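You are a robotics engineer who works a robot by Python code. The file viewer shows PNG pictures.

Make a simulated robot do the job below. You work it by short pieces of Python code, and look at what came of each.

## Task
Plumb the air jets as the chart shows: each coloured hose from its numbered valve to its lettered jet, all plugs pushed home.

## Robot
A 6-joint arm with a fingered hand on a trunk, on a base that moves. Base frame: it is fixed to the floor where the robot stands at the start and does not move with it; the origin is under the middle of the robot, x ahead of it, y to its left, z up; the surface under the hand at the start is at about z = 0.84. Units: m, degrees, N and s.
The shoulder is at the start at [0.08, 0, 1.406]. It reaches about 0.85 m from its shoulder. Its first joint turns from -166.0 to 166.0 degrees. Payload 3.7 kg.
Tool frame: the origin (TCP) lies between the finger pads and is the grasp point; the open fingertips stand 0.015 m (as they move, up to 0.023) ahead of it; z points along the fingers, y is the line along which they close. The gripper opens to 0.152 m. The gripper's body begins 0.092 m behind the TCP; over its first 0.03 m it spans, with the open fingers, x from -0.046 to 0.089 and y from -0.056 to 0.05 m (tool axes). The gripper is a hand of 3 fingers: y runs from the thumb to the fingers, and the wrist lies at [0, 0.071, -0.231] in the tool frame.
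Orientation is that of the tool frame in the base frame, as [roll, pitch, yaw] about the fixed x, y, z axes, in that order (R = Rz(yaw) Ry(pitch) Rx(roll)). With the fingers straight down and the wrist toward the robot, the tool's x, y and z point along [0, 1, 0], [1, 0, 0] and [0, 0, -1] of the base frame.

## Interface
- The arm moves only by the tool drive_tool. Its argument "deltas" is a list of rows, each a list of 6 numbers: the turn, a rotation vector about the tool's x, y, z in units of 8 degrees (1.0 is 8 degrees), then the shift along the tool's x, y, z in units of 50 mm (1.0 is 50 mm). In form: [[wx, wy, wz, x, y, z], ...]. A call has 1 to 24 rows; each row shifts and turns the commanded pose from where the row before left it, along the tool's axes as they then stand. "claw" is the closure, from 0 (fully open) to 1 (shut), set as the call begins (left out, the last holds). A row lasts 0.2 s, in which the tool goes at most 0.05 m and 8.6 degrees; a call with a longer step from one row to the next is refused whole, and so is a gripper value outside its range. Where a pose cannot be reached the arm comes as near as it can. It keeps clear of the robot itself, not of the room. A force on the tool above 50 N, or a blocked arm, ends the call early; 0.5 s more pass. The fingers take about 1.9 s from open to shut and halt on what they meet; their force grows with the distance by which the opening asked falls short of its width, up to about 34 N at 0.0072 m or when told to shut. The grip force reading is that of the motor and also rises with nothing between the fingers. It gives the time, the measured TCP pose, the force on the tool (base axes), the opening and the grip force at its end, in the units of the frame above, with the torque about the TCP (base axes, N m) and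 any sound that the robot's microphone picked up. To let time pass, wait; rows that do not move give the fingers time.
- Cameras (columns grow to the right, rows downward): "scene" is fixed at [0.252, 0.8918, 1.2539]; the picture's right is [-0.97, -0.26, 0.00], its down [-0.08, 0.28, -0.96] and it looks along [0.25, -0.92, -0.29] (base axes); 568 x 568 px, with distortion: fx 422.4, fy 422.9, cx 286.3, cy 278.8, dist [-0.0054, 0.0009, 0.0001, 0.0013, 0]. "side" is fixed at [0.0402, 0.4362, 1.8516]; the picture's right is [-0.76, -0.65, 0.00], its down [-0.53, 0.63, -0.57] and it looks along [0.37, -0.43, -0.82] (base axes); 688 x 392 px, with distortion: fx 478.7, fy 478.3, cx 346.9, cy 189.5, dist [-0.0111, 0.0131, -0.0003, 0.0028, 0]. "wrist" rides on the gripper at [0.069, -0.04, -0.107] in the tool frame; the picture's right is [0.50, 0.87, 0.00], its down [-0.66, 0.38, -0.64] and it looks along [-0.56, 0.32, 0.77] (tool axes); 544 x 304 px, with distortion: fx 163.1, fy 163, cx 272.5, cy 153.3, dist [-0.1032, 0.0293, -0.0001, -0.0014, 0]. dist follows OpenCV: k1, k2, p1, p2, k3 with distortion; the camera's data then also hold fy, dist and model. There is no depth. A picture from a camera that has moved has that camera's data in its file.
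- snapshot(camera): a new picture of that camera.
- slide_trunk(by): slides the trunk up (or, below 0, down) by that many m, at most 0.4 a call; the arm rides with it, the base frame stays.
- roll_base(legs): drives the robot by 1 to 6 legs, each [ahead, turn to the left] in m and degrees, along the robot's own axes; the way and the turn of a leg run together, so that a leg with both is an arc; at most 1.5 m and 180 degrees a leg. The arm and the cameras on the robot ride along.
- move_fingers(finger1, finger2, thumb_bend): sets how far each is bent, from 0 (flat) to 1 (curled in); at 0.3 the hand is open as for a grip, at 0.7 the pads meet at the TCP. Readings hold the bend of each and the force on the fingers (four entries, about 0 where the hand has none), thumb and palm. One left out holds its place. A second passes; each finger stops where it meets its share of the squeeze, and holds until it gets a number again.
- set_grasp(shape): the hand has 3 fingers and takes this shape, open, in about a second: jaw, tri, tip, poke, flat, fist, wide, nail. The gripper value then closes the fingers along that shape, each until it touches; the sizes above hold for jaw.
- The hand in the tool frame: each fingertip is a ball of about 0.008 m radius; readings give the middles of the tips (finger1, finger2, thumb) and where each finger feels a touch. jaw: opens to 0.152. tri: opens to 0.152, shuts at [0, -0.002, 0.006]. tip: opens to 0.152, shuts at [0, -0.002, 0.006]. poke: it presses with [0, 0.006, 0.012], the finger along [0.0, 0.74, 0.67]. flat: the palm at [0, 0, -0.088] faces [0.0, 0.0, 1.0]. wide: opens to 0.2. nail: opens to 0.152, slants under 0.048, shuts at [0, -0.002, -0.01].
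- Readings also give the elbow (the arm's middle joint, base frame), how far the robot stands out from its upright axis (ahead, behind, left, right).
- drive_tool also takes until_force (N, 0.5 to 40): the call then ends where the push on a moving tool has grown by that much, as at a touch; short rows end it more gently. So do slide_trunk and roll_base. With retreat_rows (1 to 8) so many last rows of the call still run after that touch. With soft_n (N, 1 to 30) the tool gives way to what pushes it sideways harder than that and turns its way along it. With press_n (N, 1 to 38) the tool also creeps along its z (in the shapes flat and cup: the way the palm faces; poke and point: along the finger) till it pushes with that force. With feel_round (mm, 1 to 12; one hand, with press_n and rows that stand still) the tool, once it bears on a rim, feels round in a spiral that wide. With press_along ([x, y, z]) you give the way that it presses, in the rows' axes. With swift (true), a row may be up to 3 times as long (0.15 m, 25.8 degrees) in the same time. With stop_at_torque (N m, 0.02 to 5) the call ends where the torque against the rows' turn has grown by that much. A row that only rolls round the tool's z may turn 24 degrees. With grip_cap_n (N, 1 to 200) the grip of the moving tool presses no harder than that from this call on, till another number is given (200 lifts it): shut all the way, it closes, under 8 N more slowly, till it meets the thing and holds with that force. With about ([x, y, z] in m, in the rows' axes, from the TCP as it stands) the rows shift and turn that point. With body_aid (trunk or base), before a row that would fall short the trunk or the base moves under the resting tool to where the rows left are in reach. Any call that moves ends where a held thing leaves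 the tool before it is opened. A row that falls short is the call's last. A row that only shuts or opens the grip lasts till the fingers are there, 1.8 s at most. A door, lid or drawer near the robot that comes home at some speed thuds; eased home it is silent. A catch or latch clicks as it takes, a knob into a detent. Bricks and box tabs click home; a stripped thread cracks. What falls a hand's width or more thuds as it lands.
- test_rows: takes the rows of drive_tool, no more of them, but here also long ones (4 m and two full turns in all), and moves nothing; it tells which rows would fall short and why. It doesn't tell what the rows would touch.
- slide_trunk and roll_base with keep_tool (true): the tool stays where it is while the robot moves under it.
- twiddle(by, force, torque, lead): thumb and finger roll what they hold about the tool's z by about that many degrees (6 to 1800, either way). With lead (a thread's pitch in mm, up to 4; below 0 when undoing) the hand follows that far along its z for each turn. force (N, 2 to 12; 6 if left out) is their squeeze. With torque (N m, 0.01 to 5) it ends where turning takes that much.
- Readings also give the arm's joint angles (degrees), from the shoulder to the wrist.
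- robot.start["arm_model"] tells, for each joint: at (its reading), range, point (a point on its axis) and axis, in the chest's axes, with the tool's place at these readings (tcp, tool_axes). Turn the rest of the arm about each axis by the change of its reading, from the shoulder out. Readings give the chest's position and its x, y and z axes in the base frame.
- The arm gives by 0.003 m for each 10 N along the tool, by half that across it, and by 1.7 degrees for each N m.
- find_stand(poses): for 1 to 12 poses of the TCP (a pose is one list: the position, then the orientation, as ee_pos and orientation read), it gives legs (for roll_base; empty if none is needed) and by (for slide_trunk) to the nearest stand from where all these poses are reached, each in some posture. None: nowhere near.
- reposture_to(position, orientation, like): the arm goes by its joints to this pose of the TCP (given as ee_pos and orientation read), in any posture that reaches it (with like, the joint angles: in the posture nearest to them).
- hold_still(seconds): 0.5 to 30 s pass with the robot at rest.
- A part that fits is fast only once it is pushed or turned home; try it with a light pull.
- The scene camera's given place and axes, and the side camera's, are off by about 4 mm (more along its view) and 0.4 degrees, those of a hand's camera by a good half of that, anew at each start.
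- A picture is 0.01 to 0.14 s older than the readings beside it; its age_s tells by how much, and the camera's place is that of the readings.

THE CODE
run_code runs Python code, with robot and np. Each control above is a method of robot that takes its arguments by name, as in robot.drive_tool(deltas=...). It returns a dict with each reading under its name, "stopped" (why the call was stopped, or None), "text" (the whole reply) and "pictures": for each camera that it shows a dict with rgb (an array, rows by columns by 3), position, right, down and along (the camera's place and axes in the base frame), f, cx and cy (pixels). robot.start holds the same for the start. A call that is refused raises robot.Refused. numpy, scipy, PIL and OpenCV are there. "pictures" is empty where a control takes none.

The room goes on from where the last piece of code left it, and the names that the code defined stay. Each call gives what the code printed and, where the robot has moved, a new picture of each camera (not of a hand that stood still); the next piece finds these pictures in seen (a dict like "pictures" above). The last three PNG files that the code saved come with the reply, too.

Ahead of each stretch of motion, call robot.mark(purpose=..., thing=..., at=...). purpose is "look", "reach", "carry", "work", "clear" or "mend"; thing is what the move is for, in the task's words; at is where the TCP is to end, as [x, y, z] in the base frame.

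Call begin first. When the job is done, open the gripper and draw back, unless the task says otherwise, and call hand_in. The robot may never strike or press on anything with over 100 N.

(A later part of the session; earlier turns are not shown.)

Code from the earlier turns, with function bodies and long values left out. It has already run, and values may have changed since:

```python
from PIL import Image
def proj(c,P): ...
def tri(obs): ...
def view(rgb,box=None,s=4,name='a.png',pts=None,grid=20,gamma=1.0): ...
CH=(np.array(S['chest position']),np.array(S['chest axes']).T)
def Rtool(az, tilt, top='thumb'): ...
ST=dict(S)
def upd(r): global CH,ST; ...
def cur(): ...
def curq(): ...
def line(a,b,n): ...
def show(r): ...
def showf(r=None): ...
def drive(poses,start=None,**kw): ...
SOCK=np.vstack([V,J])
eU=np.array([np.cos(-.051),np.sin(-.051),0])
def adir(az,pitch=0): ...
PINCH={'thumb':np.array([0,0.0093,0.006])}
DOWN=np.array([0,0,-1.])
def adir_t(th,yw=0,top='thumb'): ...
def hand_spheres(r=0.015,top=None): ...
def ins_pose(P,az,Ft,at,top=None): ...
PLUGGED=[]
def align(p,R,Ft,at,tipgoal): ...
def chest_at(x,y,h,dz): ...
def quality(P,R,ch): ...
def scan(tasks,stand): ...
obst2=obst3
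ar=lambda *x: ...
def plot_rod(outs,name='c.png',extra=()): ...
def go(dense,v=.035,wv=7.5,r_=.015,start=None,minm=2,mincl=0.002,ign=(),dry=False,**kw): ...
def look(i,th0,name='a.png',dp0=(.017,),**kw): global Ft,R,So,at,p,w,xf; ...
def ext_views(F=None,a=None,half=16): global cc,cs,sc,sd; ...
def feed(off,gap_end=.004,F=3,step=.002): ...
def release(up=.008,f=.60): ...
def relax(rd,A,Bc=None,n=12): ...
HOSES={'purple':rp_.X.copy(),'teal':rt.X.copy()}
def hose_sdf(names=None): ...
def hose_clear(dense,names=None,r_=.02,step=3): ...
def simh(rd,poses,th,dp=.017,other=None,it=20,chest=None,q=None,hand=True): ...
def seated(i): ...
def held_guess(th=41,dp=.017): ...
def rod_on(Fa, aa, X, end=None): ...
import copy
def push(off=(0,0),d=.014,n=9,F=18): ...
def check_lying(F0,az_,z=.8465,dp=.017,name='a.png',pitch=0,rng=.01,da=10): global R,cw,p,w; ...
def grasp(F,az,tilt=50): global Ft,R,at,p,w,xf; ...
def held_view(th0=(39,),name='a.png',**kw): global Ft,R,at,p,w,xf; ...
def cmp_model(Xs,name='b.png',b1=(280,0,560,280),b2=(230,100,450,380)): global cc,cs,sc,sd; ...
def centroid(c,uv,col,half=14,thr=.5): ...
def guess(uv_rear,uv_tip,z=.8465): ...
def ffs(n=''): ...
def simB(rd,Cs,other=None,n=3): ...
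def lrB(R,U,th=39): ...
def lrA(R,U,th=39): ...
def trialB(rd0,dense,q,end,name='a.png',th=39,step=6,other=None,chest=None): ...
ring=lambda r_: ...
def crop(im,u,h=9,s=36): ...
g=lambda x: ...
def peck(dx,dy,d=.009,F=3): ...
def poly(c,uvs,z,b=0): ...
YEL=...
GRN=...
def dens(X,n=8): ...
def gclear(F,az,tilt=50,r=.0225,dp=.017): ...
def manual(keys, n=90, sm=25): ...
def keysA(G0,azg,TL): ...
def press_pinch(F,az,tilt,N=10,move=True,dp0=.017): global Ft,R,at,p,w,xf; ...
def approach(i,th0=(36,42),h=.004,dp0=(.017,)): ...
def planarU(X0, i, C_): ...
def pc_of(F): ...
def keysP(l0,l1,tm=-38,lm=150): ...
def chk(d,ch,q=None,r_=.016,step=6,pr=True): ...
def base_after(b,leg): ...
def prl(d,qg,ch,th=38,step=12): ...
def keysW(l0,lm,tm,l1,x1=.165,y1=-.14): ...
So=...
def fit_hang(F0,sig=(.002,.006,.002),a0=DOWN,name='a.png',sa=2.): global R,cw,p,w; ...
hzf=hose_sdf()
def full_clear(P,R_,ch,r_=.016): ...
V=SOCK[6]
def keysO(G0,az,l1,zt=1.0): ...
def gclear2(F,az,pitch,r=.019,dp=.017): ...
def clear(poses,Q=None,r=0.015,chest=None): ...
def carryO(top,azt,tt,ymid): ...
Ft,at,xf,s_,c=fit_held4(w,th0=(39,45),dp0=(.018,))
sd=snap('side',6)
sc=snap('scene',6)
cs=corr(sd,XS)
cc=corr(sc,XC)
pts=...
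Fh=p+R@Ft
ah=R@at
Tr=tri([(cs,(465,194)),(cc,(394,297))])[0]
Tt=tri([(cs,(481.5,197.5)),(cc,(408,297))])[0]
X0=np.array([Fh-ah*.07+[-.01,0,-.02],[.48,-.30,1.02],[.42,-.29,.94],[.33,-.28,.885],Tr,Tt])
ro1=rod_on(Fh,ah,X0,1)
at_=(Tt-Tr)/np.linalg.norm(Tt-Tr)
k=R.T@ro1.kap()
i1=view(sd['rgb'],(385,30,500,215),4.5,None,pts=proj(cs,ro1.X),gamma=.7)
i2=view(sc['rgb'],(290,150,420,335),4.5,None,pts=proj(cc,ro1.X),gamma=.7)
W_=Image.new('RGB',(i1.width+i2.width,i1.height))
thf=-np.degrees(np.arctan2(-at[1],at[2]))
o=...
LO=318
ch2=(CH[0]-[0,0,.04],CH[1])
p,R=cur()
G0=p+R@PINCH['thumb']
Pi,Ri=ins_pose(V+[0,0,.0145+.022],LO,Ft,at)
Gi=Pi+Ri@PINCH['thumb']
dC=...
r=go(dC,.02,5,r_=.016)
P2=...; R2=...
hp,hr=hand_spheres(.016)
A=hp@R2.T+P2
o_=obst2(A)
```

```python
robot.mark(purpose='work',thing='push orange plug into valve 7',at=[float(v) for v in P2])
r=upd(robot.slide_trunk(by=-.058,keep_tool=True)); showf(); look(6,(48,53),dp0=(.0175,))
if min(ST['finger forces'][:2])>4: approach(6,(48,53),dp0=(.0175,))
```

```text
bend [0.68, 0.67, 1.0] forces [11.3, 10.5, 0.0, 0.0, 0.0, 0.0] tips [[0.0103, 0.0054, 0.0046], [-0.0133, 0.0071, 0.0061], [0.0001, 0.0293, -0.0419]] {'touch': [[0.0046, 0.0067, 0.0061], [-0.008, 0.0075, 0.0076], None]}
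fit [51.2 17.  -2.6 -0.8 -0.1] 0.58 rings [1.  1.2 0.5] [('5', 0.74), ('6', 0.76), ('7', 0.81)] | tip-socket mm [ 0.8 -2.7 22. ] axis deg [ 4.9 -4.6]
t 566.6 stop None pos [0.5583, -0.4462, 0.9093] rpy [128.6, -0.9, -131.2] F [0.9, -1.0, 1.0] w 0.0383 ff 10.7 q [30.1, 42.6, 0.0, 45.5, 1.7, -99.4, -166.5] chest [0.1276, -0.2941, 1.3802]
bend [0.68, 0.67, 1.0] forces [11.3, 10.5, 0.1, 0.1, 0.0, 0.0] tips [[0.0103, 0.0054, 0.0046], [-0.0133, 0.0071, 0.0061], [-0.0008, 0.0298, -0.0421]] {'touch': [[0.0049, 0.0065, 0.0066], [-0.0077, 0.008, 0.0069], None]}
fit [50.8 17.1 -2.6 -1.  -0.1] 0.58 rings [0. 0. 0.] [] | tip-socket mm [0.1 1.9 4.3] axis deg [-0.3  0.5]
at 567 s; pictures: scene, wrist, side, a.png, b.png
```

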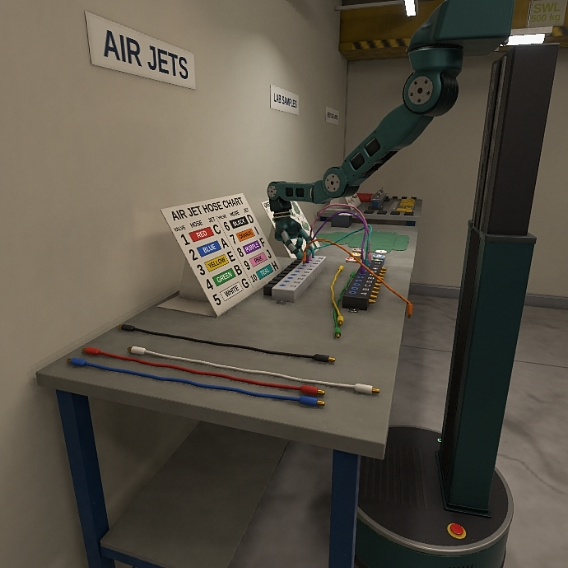

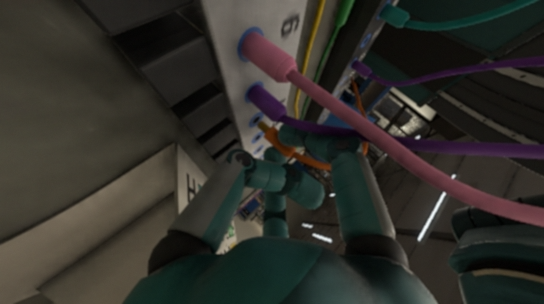

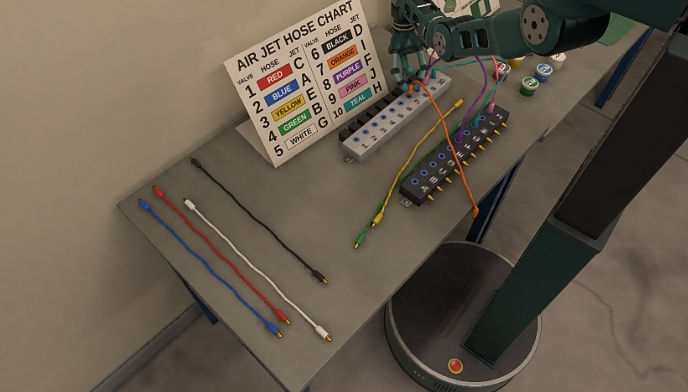

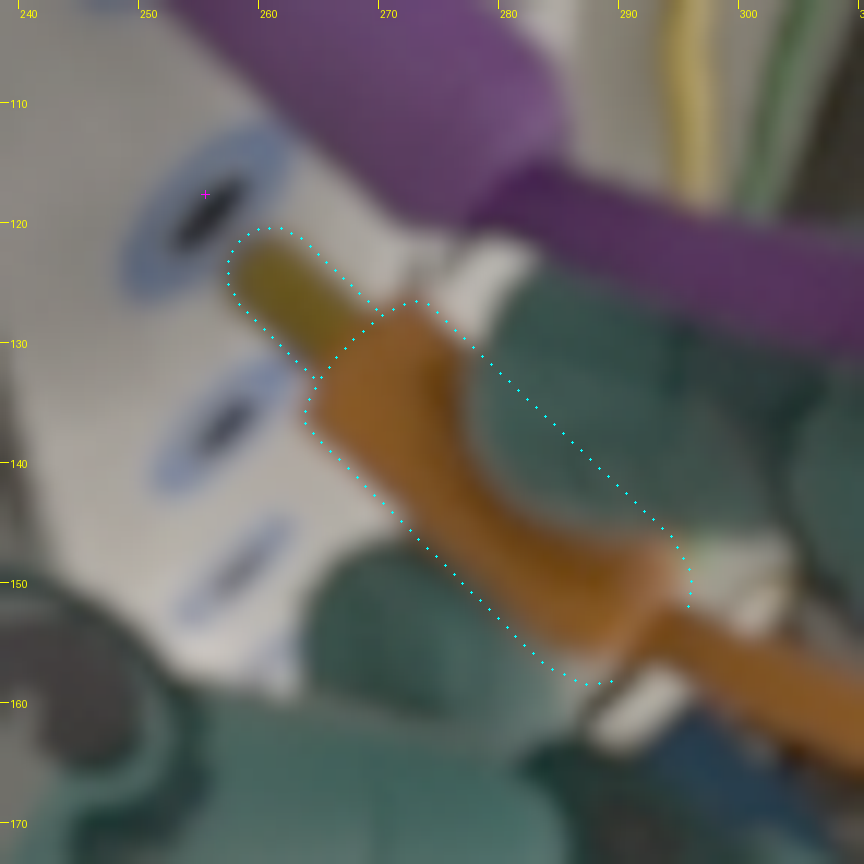

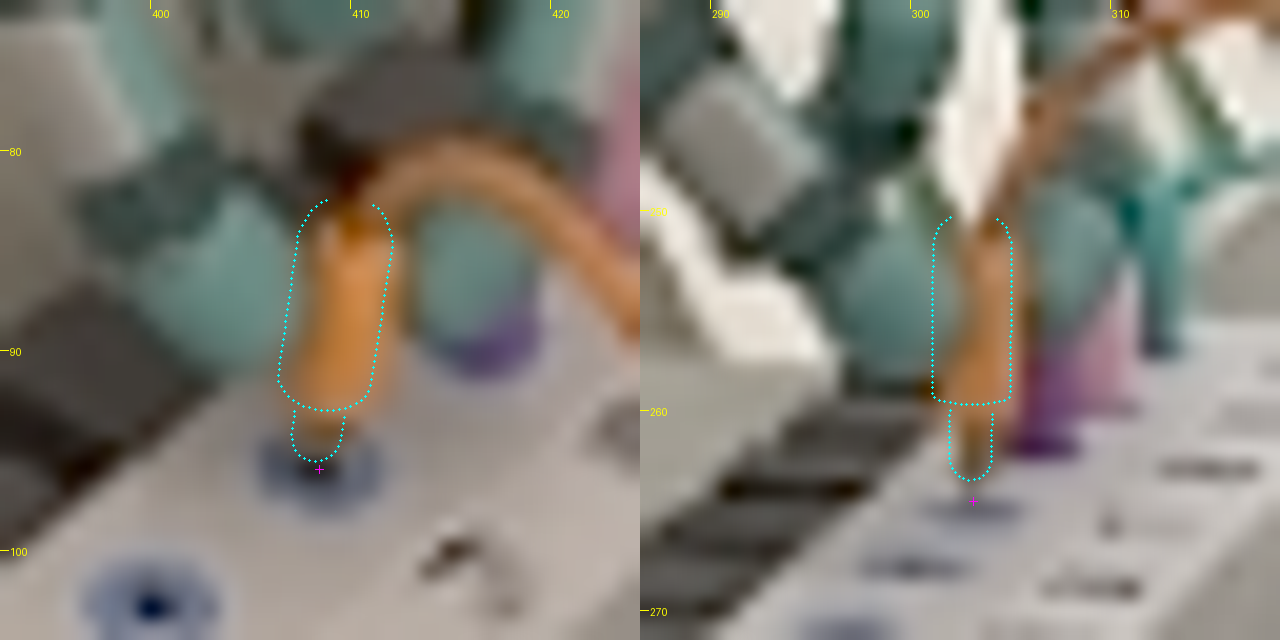

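```python
So=SOCK[6]+[.0005,.0012,.0005]; r=feed((0,0)); So0=So.copy(); look(6,(50,),dp0=(.017,)); So=So0; ext_views()
```

```text
t 568.6 stop stopped in row 8: the force on the tool changed by as much as was asked; the commanded pose now lies on the row's line, as far along as the tool got F [0.2, 0.2, 0.6] T [-0.05, 0.02, 0.01] ff [10.9, 10.6, 0.0] heard None | front gap [ 0.1  0.3 10.1] touch [ 1.  -0.2 27.6] tipsx [ 10.3 -13.3]
fit [52.5 17.2 -2.9 -0.7 -0.1] 0.51 rings [0. 0. 0.] [] | tip-socket mm [ 0.1  0.7 -4.4] axis deg [ 0.7 -1. ]
at 569 s; pictures: scene, wrist, side, a.png, b.png
```

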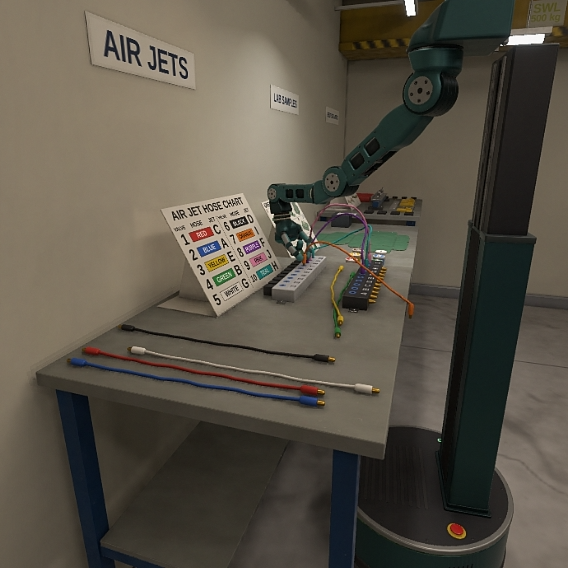

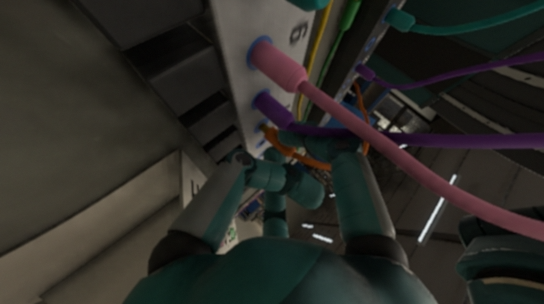

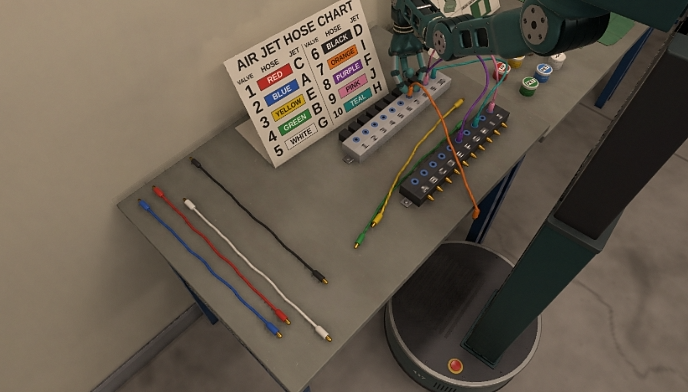

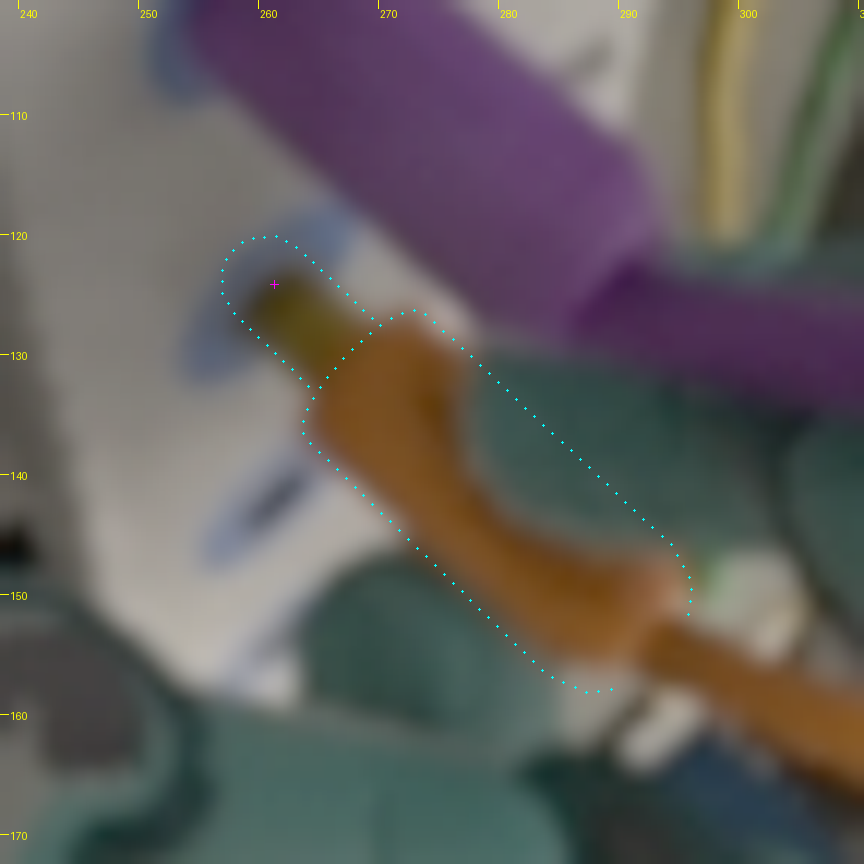

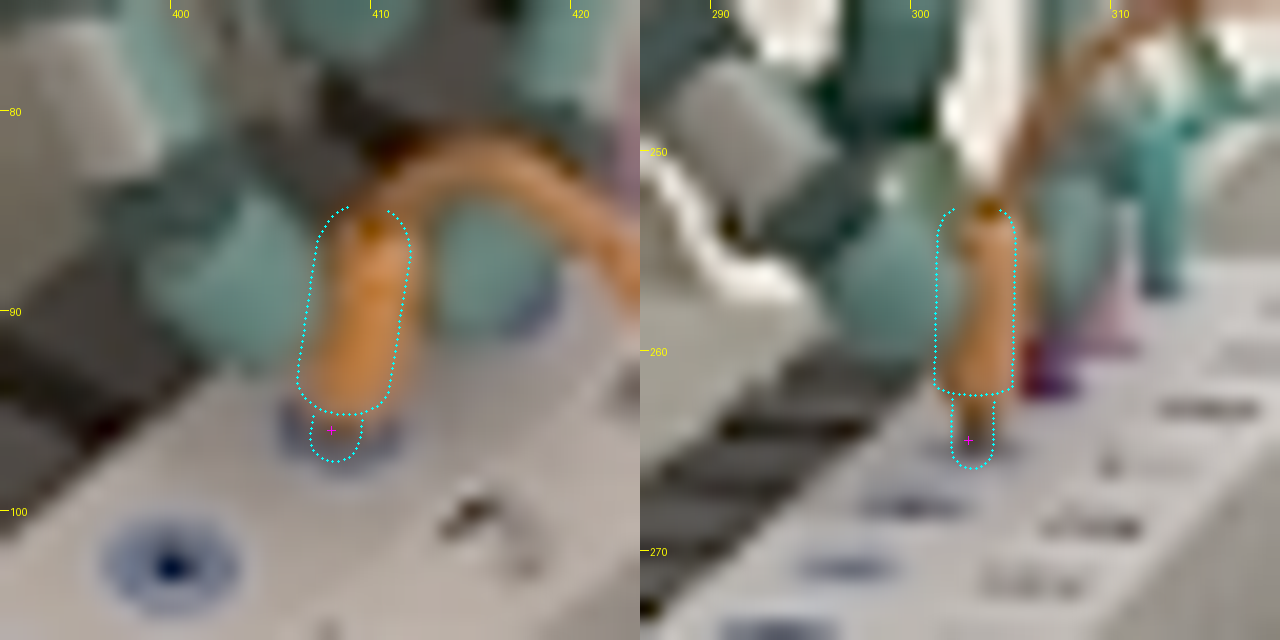

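```python
r=push((0,0),.007,5,8); So0=So.copy(); look(6,(52,),dp0=(.016,)); So=So0; showf()
```

```text
t 570.2 stop None F [1.2, 0.6, 8.1] T [-0.04, 0.09, -0.01] ff [10.7, 11.2, 0.1] heard None | front gap [ 0.3 -0.3  5.1] touch [ 1.7 -0.4 22.3] tipsx [ 10.3 -13.3]
fit [48.3 16.1 -2.1 -0.7 -0.1] 0.45 rings [0. 0. 0.] [] | tip-socket mm [-0.5  1.1 -7.3] axis deg [-2.4  1.8]
bend [0.69, 0.67, 1.0] forces [10.7, 11.2, 0.1, 0.0, 0.0, 0.0] tips [[0.0103, 0.0054, 0.0046], [-0.0133, 0.0071, 0.0061], [-0.0006, 0.03, -0.0421]] {'touch': [[0.0047, 0.0064, 0.0062], [-0.0078, 0.0077, 0.0069], None]}
at 570 s; pictures: scene, wrist, side, a.png
```

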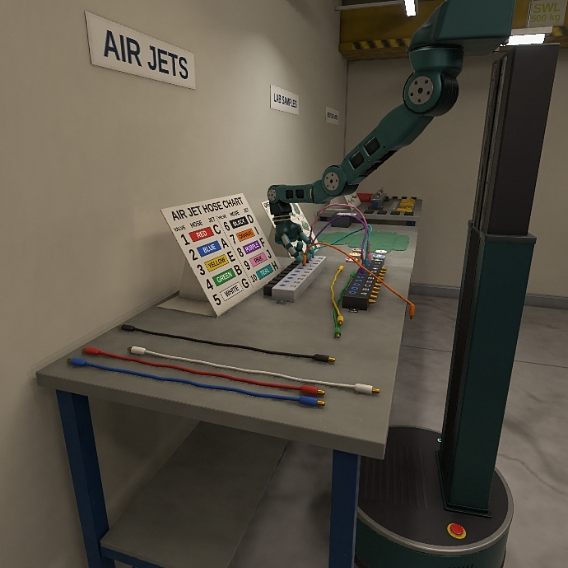

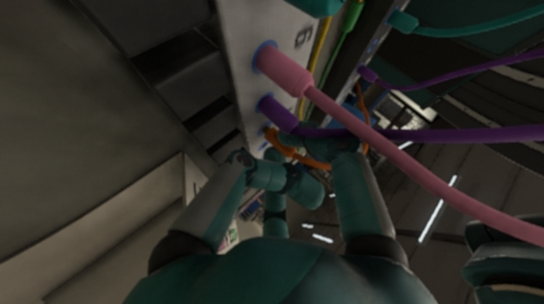

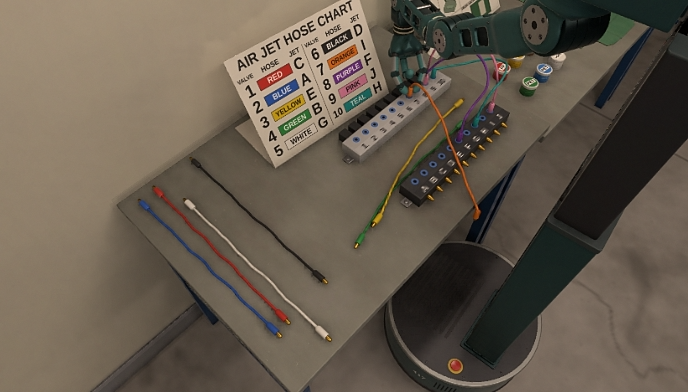

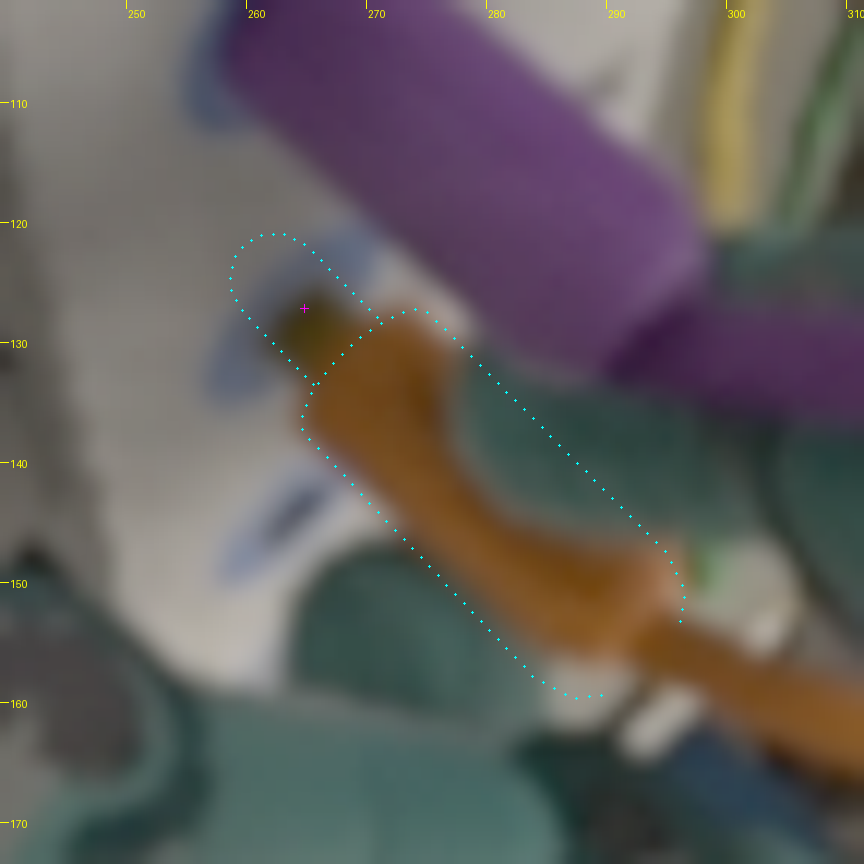

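```python
r=upd(robot.move_fingers(finger1=1,finger2=1)); showf()
if min(ST['finger forces'][:2])>8:
    r=push((0,0),.012,8,12); showf()
So0=So.copy(); look(6,(50,),dp0=(.014,)); So=So0
```

```text
bend [0.69, 0.67, 1.0] forces [13.7, 14.2, 0.0, 0.0, 0.0, 0.1] tips [[0.0098, 0.0062, 0.0041], [-0.0131, 0.007, 0.0051], [-0.0006, 0.03, -0.0421]] {'touch': [[0.005, 0.0069, 0.0049], [-0.0083, 0.0084, 0.0069], None]}
t 573.6 stop stopped in row 9: the force on the tool changed by as much as was asked; the commanded pose now lies on the row's line, as far along as the tool got F [-2.0, 1.8, 6.2] T [-0.18, 0.03, -0.07] ff [13.0, 13.2, 0.1] heard snap | front gap [ 1.5 -0.4 -0.1] touch [ 2.9 -1.4 16.8] tipsx [  9.8 -13.1]
bend [0.69, 0.67, 1.0] forces [13.0, 13.2, 0.1, 0.1, 0.0, 0.1] tips [[0.0098, 0.0062, 0.0041], [-0.0131, 0.007, 0.0051], [-0.0002, 0.0294, -0.0419]] {'touch': [[0.0051, 0.0076, 0.005], [-0.0067, 0.0078, 0.0064], None], 'heard': 'snap'}
fit [42.  17.  -3.2 -0.1  0. ] 0.39 rings [0. 0. 0.] [] | tip-socket mm [ -2.7   3.5 -12.9] axis deg [-7.9  5.2]
at 574 s; pictures: scene, wrist, side, a.png
```

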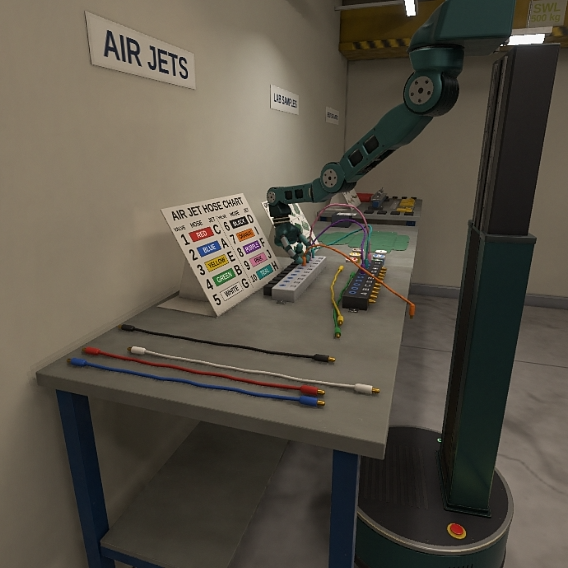

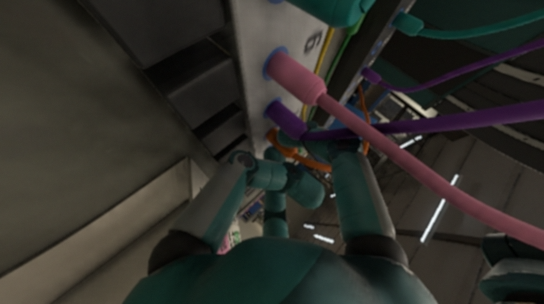

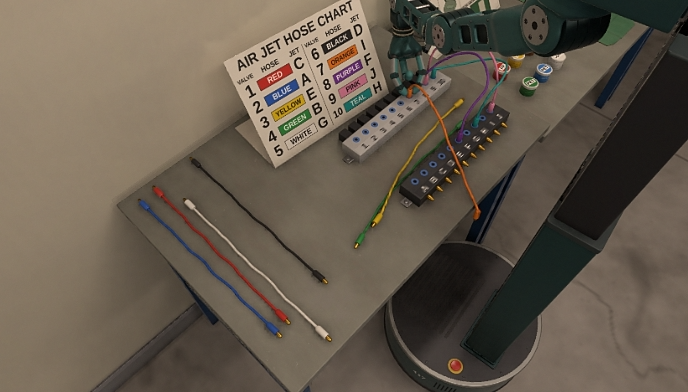

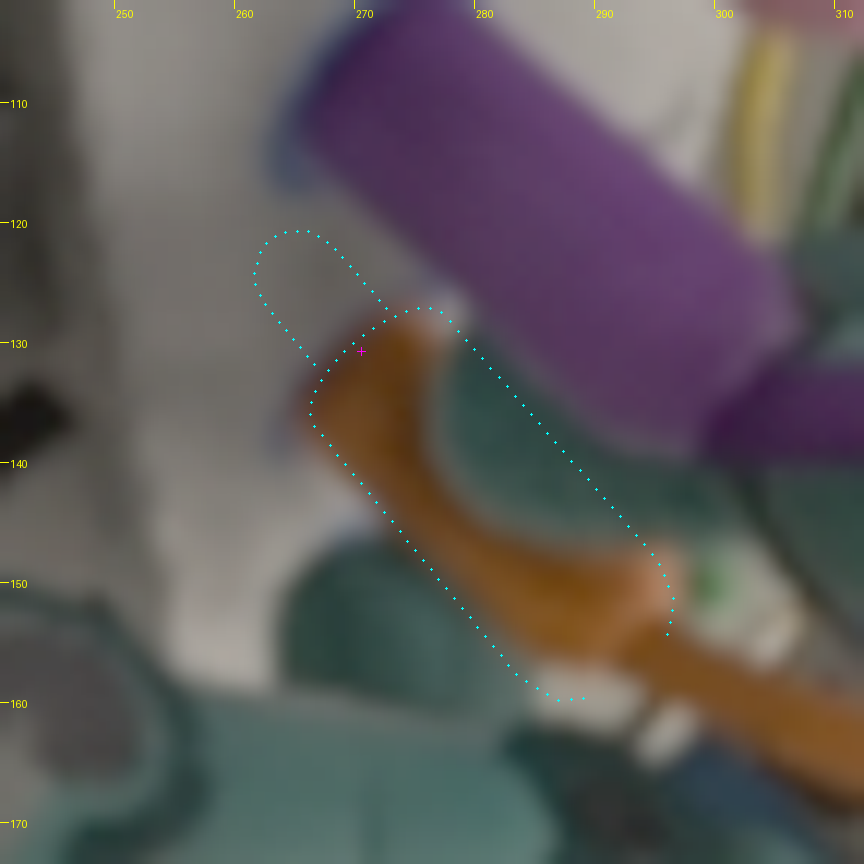

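```python
release(.003,.645); PLUGGED.append(6)
p,R=cur(); r=drive(line((p,R),(p+adir(330)*.012+[0,0,.022],R),3),until_force=5); showf()
if not r['stopped']:
    r=upd(robot.slide_trunk(by=.094)); show(r); showf()
cmp_model(list(HOSES.values()),b1=(380,0,540,240),b2=(280,160,440,340))
view(sd['rgb'],(455,190,500,235),16,'a.png',grid=5,gamma=.6); view(sc['rgb'],(385,285,430,330),16,'c.png',grid=5,gamma=.6)
```

```text
t 574.6 stop None F [-1.2, 2.4, -1.2] T [-0.2, -0.01, -0.04] ff [13.2, 13.5, 0.1] heard None | front gap [-1.   0.6  1. ] touch [ 2.8 -2.3 17.6] tipsx [  9.8 -13.1]
bend [0.63, 0.64, 1.0] forces [0.1, 0.0, 0.0, 0.0, 0.1, 0.0] tips [[0.0181, 0.0107, 0.006], [-0.0181, 0.0099, 0.0062], [-0.0002, 0.0296, -0.0396]] {}
t 577.3 stop None pos [0.5721, -0.4532, 0.9129] rpy [128.6, -1.1, -131.1] F [0.1, 0.5, 0.7] w 0.0376 ff 0.1 q [30.1, 47.6, 0.0, 36.2, 1.5, -95.2, -166.6] chest [0.1254, -0.2951, 1.3789]
bend [0.64, 0.64, 1.0] forces [0.0, 0.0, 0.0, 0.1, 0.0, 0.1] tips [[0.0175, 0.0098, 0.0051], [-0.0181, 0.0099, 0.0062], [-0.0002, 0.0296, -0.0396]] {}
t 579.0 stop None pos [0.5726, -0.4539, 1.0078] rpy [128.6, -1.1, -131.2] F [0.3, -0.2, -0.1] w 0.0373 ff 0.1 q [30.1, 47.8, 0.0, 35.7, 1.6, -94.8, -166.6] chest [0.1266, -0.2948, 1.4738]
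bend [0.64, 0.64, 1.0] forces [0.0, 0.0, 0.0, 0.1, 0.1, 0.1] tips [[0.0175, 0.0098, 0.0051], [-0.0181, 0.0099, 0.0062], [-0.0002, 0.0296, -0.0396]] {}
at 579 s; pictures: scene, wrist, side, b.png, a.png, c.png
```

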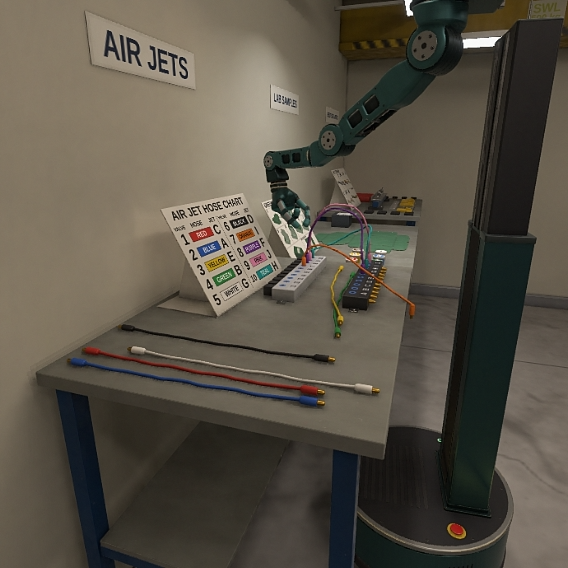

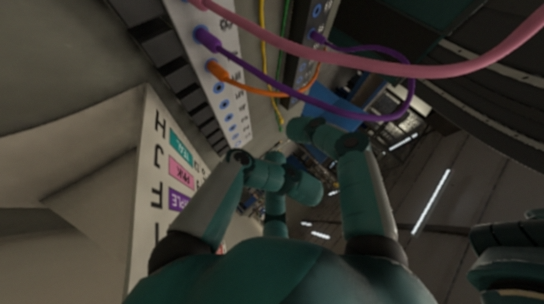

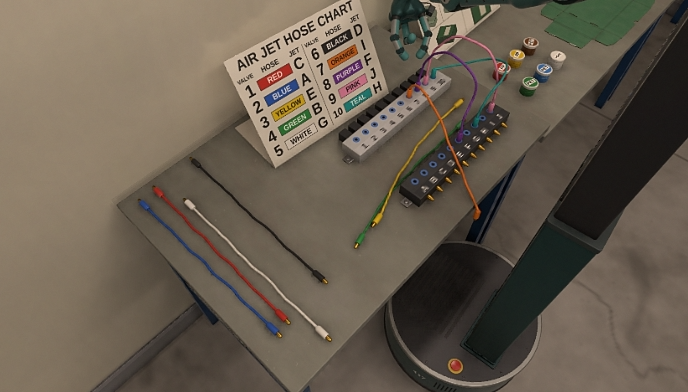

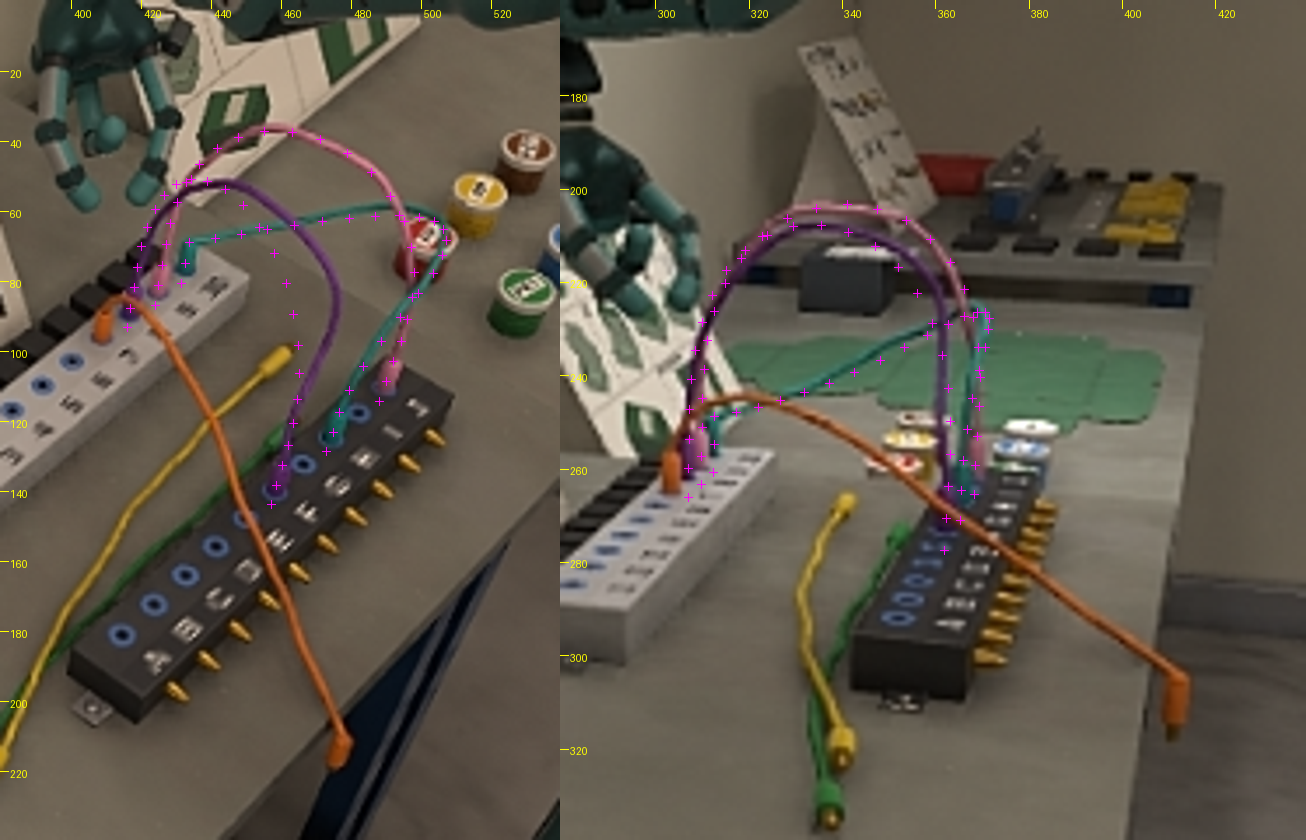

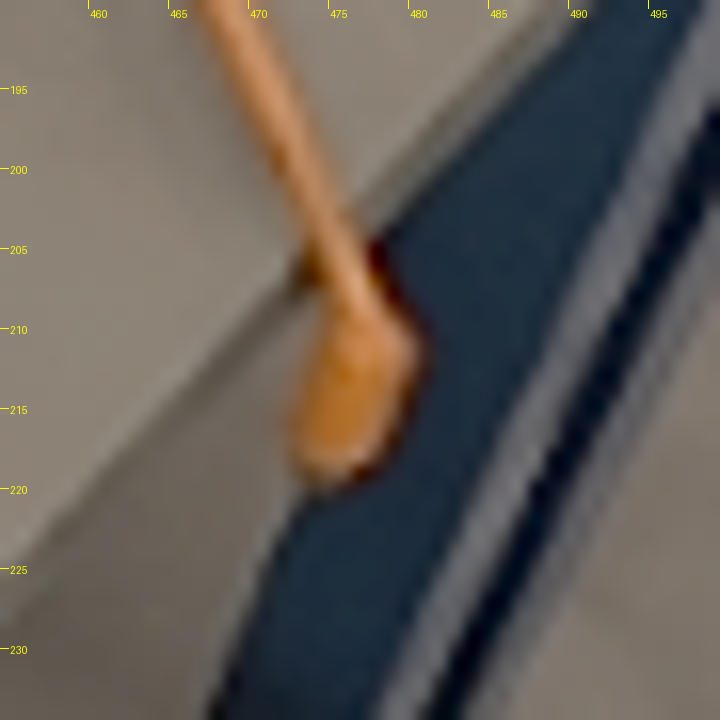

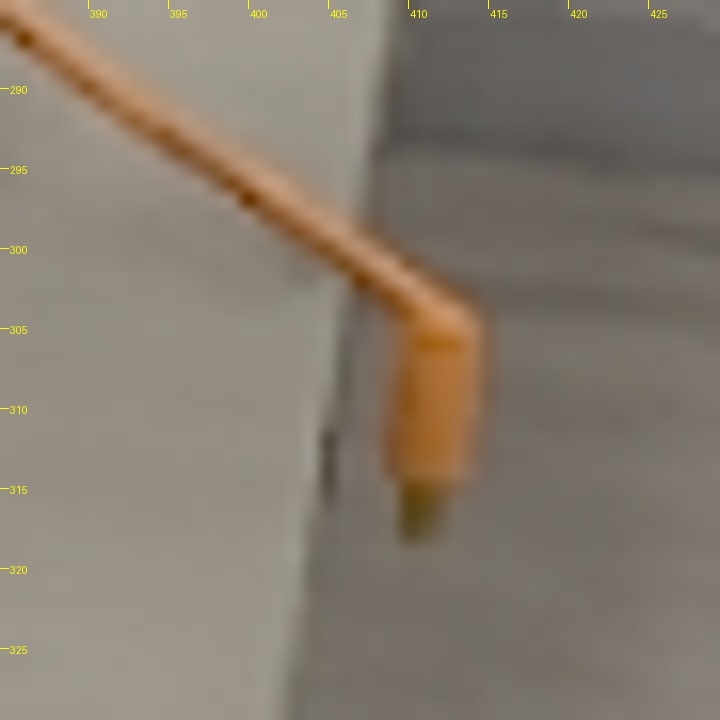

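```python
for a,b in (((478,211),(412,304.5)),((475.5,217.5),(411.2,314.5))): print(tri([(cs,a),(cc,b)]))
Fh=tri([(cs,(475.5,217.5)),(cc,(411.2,314.5))])[0]; print('edge x',.554-.3314+(Fh[1]+.158)*eU[1]*-1, eU)
Xp=HOSES['purple'].copy(); s_=np.linspace(0,1,len(Xp)); Xp+=np.outer(np.exp(-((s_-.66)/.15)**2),[-.012,-.022,0]); HOSES['purple']=Xp; hzf=hose_sdf()
V=SOCK[6]; X0=np.array([Fh+[.04,-.02,.055],[.33,-.32,.89],[.44,-.38,.95],[.52,-.425,.96],V+[0,0,.04],V-[0,0,.015]]); ro2=rod_on(Fh,DOWN,X0,0); relax(ro2,(Fh,DOWN.copy()),seated(6),20)
cmp_model([ro2.X,Xp],b1=(380,0,540,240),b2=(280,160,440,340))
Ft,at=held_guess(38); Ft=ar(0,.007,.005)+at*.018
I_=SOCK[18]
for l in (115,125,135,145,180,215,225,235,245,255):
    P_,R_=ins_pose(I_-[0,0,.003],l,Ft,at); hp,hr=hand_spheres(.016); A=hp@R_.T+P_; o_=obst2(A)
    print(l,{k:round(float((v-hr).min()),3) for k,v in o_.items() if k in('jet','plugs')},{n:(round(float((hose_sdf([n])(A)-hr).min()),3),int((hose_sdf([n])(A)-hr).argmin())) for n in HOSES})
for x in (-.145,-.2,-.25):
    st=(x,-.305,2); print(st); scan([('pick',)+ins_pose(Fh,178,Ft,at),('high',)+ins_pose(ar(.32,-.5,1.13),195,Ft,at)]+[('I %d'%l,)+ins_pose(I_-[0,0,.008],l,Ft,at) for l in (128,232)],st)
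```

```text
(array([ 0.2041, -0.2663,  0.8319]), [array([0.1, 0.2]), array([-0.2, -0. ])])
(array([ 0.2035, -0.266 ,  0.8021]), [array([0. , 0.1]), array([-0.1, -0. ])])
edge x 0.21709662018193324 [ 0.9987 -0.051   0.    ]
115 {'jet': 0.005, 'plugs': 0.004} {'purple': (-0.005, 12), 'teal': (0.006, 8), 'pink': (0.019, 4)}
125 {'jet': 0.005, 'plugs': 0.01} {'purple': (0.007, 13), 'teal': (0.006, 8), 'pink': (0.015, 5)}
135 {'jet': 0.005, 'plugs': 0.006} {'purple': (0.018, 13), 'teal': (0.007, 8), 'pink': (0.01, 5)}
145 {'jet': 0.005, 'plugs': 0.002} {'purple': (0.03, 3), 'teal': (0.005, 2), 'pink': (0.006, 5)}
180 {'jet': 0.005, 'plugs': -0.007} {'purple': (0.049, 2), 'teal': (-0.002, 1), 'pink': (-0.002, 6)}
215 {'jet': 0.005, 'plugs': 0.004} {'purple': (0.07, 2), 'teal': (0.008, 1), 'pink': (0.005, 6)}
225 {'jet': 0.005, 'plugs': 0.009} {'purple': (0.078, 2), 'teal': (0.005, 7), 'pink': (0.004, 7)}
235 {'jet': 0.005, 'plugs': 0.006} {'purple': (0.083, 1), 'teal': (-0.0, 12), 'pink': (0.003, 7)}
245 {'jet': 0.005, 'plugs': -0.0} {'purple': (0.087, 1), 'teal': (-0.012, 12), 'pink': (0.004, 10)}
255 {'jet': 0.005, 'plugs': -0.006} {'purple': (0.092, 1), 'teal': (-0.023, 12), 'pink': (-0.002, 10)}
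(-0.145, -0.305, 2)
  pick                   dz +0.02..+0.07 best 10 at +0.07 [-11. -17.  95.   1. -79.  15.]
  high                   -- -99 
  I 128                  dz -0.01..+0.07 best 24 at +0.07 [ 22.  14.  75.   1. -90.  32.]
  I 232                  dz -0.05..+0.07 best 28 at +0.07 [ 40.  30.  49.  -2. -79. -89.]
(-0.2, -0.305, 2)
  pick                   dz -0.05..+0.07 best 34 at +0.07 [ -8.  -9.  87.   0. -81.  12.]
  high                   -- -99 
  I 128                  dz -0.05..+0.07 best 30 at +0.07 [ 19.  25.  58.   1. -84.  35.]
  I 232                  dz -0.08..+0.02 best 23 at -0.01 [ 36.  37.  55.  -2. -92. -86.]
(-0.25, -0.305, 2)
  pick                   dz -0.05..+0.07 best 34 at +0.07 [ -6.  -0.  79.   0. -80.  10.]
  high                   -- -99 
  I 128                  dz -0.08..+0.07 best 27 at +0.02 [ 17.  34.  52.   1. -88.  37.]
  I 232                  dz -0.15..-0.05 best 20 at -0.05 [ 33.  48.  40.  -2. -89. -83.]
at 579 s; pictures: b.png
```

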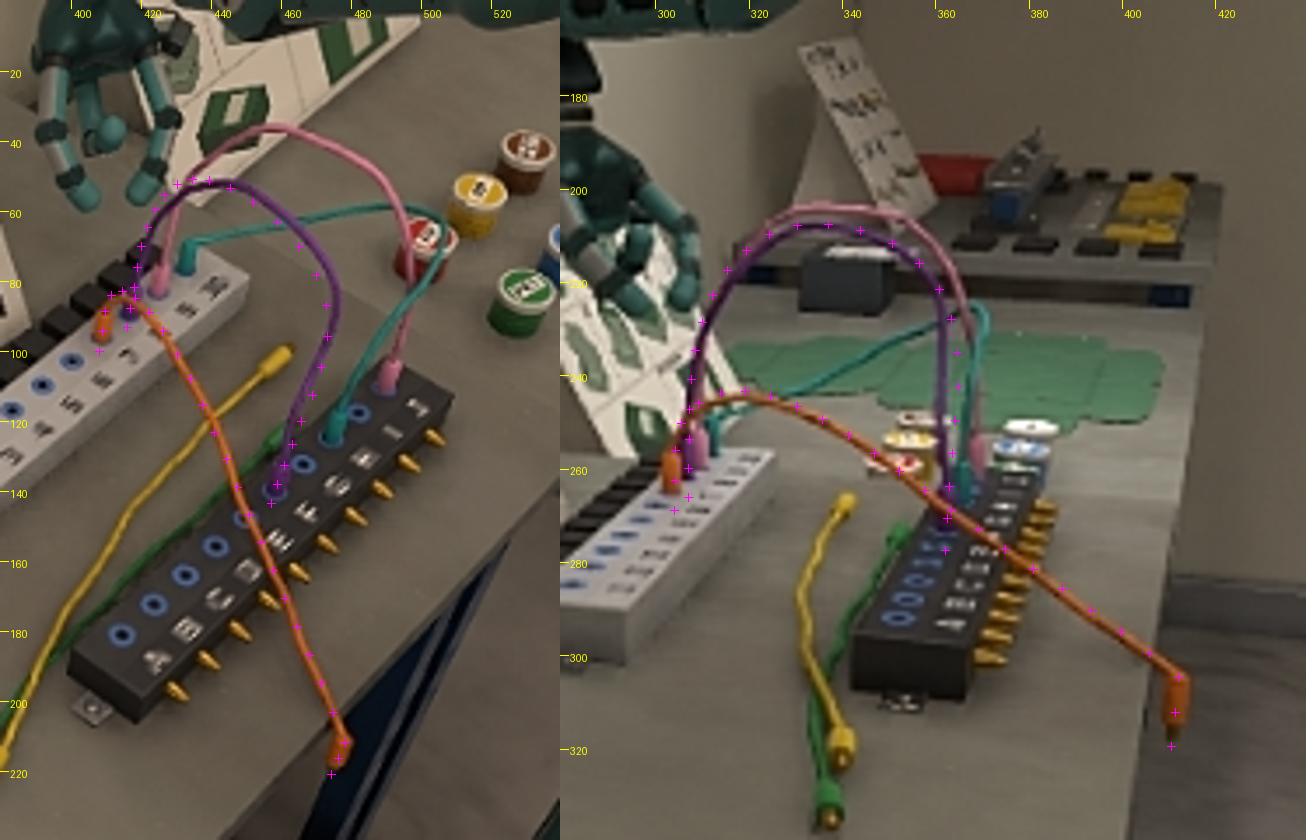

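```python
for x in (-.16,-.22,-.28):
    ch=chest_at(x,-.305,2,.068); out=[]
    for l in (150,180,210):
        row=[]
        for t in (-20,-38,-50,-60):
            zs=[z for z in np.arange(.95,1.3,.01) if quality(ar(.31,-.43,z)-Rtool(l,t)@PINCH['thumb'],Rtool(l,t),ch)[0]>3]; row.append(round(max(zs),2) if zs else None)
        out.append((l,[None if v is None else float(v) for v in row]))
    print(x,out)
def cross_gap(X,Y):
    # height of X over Y where they cross in plan view
    A=dens(X[2:-2],6); Bq=dens(Y,6); D=np.linalg.norm(A[:,None,:2]-Bq[None,:,:2],axis=2); i,j=np.where(D<.004)
    return None if not len(i) else round(float(A[i,2].max()-Bq[j,2].max()),3)
for zt,xm in ((1.06,.30),(1.10,.31),(1.14,.32)):
    ks=[(pc_of(Fh),178,-38),(ar(.2,-.27,.90),178,-38),(ar(.25,-.31,zt-.05),178,-45),(ar(xm,-.39,zt),180,-50),(ar(xm,-.48,zt),185,-50),(ar(.31,-.52,zt-.07),200,-45),(ar(.335,-.51,.95),220,-38),(I_+[0,0,.045],225,-38)]
    d=manual(ks,70,6); o=simh(copy.deepcopy(ro2),d,38,other=seated(6),hand=False); print(zt,[(round(x[0][1],2),cross_gap(x[2],HOSES['purple']),np.round(x[2][12],2).tolist()) for x in o[20::5]])
plot_rod(o[::5]+[o[-1]],'a.png',extra=list(HOSES.values()))
```

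```text
-0.16 [(150, [None, 0.96, 1.03, 1.1]), (180, [None, 0.96, 1.03, 1.09]), (210, [None, 0.97, 1.02, 1.06])]
-0.22 [(150, [None, 0.98, 1.04, 1.11]), (180, [None, 0.98, 1.04, 1.11]), (210, [None, 0.99, 1.04, 1.08])]
-0.28 [(150, [0.96, 1.0, 1.07, 1.13]), (180, [0.96, 1.0, 1.06, 1.13]), (210, [0.99, 1.03, 1.07, 1.12])]
1.06 [(np.float64(-0.3), None, [0.44, -0.33, 1.02]), (np.float64(-0.31), None, [0.46, -0.32, 1.02]), (np.float64(-0.34), None, [0.47, -0.31, 1.02]), (np.float64(-0.37), None, [0.48, -0.31, 1.02]), (np.float64(-0.41), None, [0.47, -0.32, 1.03]), (np.float64(-0.45), None, [0.45, -0.33, 1.03]), (np.float64(-0.49), None, [0.44, -0.34, 1.02]), (np.float64(-0.51), None, [0.43, -0.35, 1.01]), (np.float64(-0.52), None, [0.42, -0.35, 1.0]), (np.float64(-0.52), 0.028, [0.43, -0.34, 0.99])]
1.1 [(np.float64(-0.3), None, [0.44, -0.33, 1.02]), (np.float64(-0.31), None, [0.46, -0.32, 1.03]), (np.float64(-0.34), None, [0.47, -0.32, 1.03]), (np.float64(-0.37), None, [0.48, -0.31, 1.04]), (np.float64(-0.41), None, [0.47, -0.32, 1.04]), (np.float64(-0.45), None, [0.45, -0.34, 1.04]), (np.float64(-0.49), None, [0.44, -0.35, 1.04]), (np.float64(-0.52), 0.121, [0.43, -0.36, 1.02]), (np.float64(-0.52), None, [0.42, -0.35, 1.01]), (np.float64(-0.52), 0.031, [0.43, -0.34, 0.99])]
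1.14 [(np.float64(-0.3), None, [0.44, -0.33, 1.02]), (np.float64(-0.31), None, [0.45, -0.33, 1.03]), (np.float64(-0.33), None, [0.47, -0.33, 1.04]), (np.float64(-0.37), None, [0.48, -0.32, 1.05]), (np.float64(-0.41), None, [0.47, -0.33, 1.05]), (np.float64(-0.46), 0.168, [0.45, -0.35, 1.05]), (np.float64(-0.5), 0.111, [0.44, -0.36, 1.04]), (np.float64(-0.52), 0.08, [0.43, -0.36, 1.03]), (np.float64(-0.52), None, [0.43, -0.35, 1.01]), (np.float64(-0.52), 0.039, [0.43, -0.34, 0.99])]
at 579 s; pictures: a.png
```

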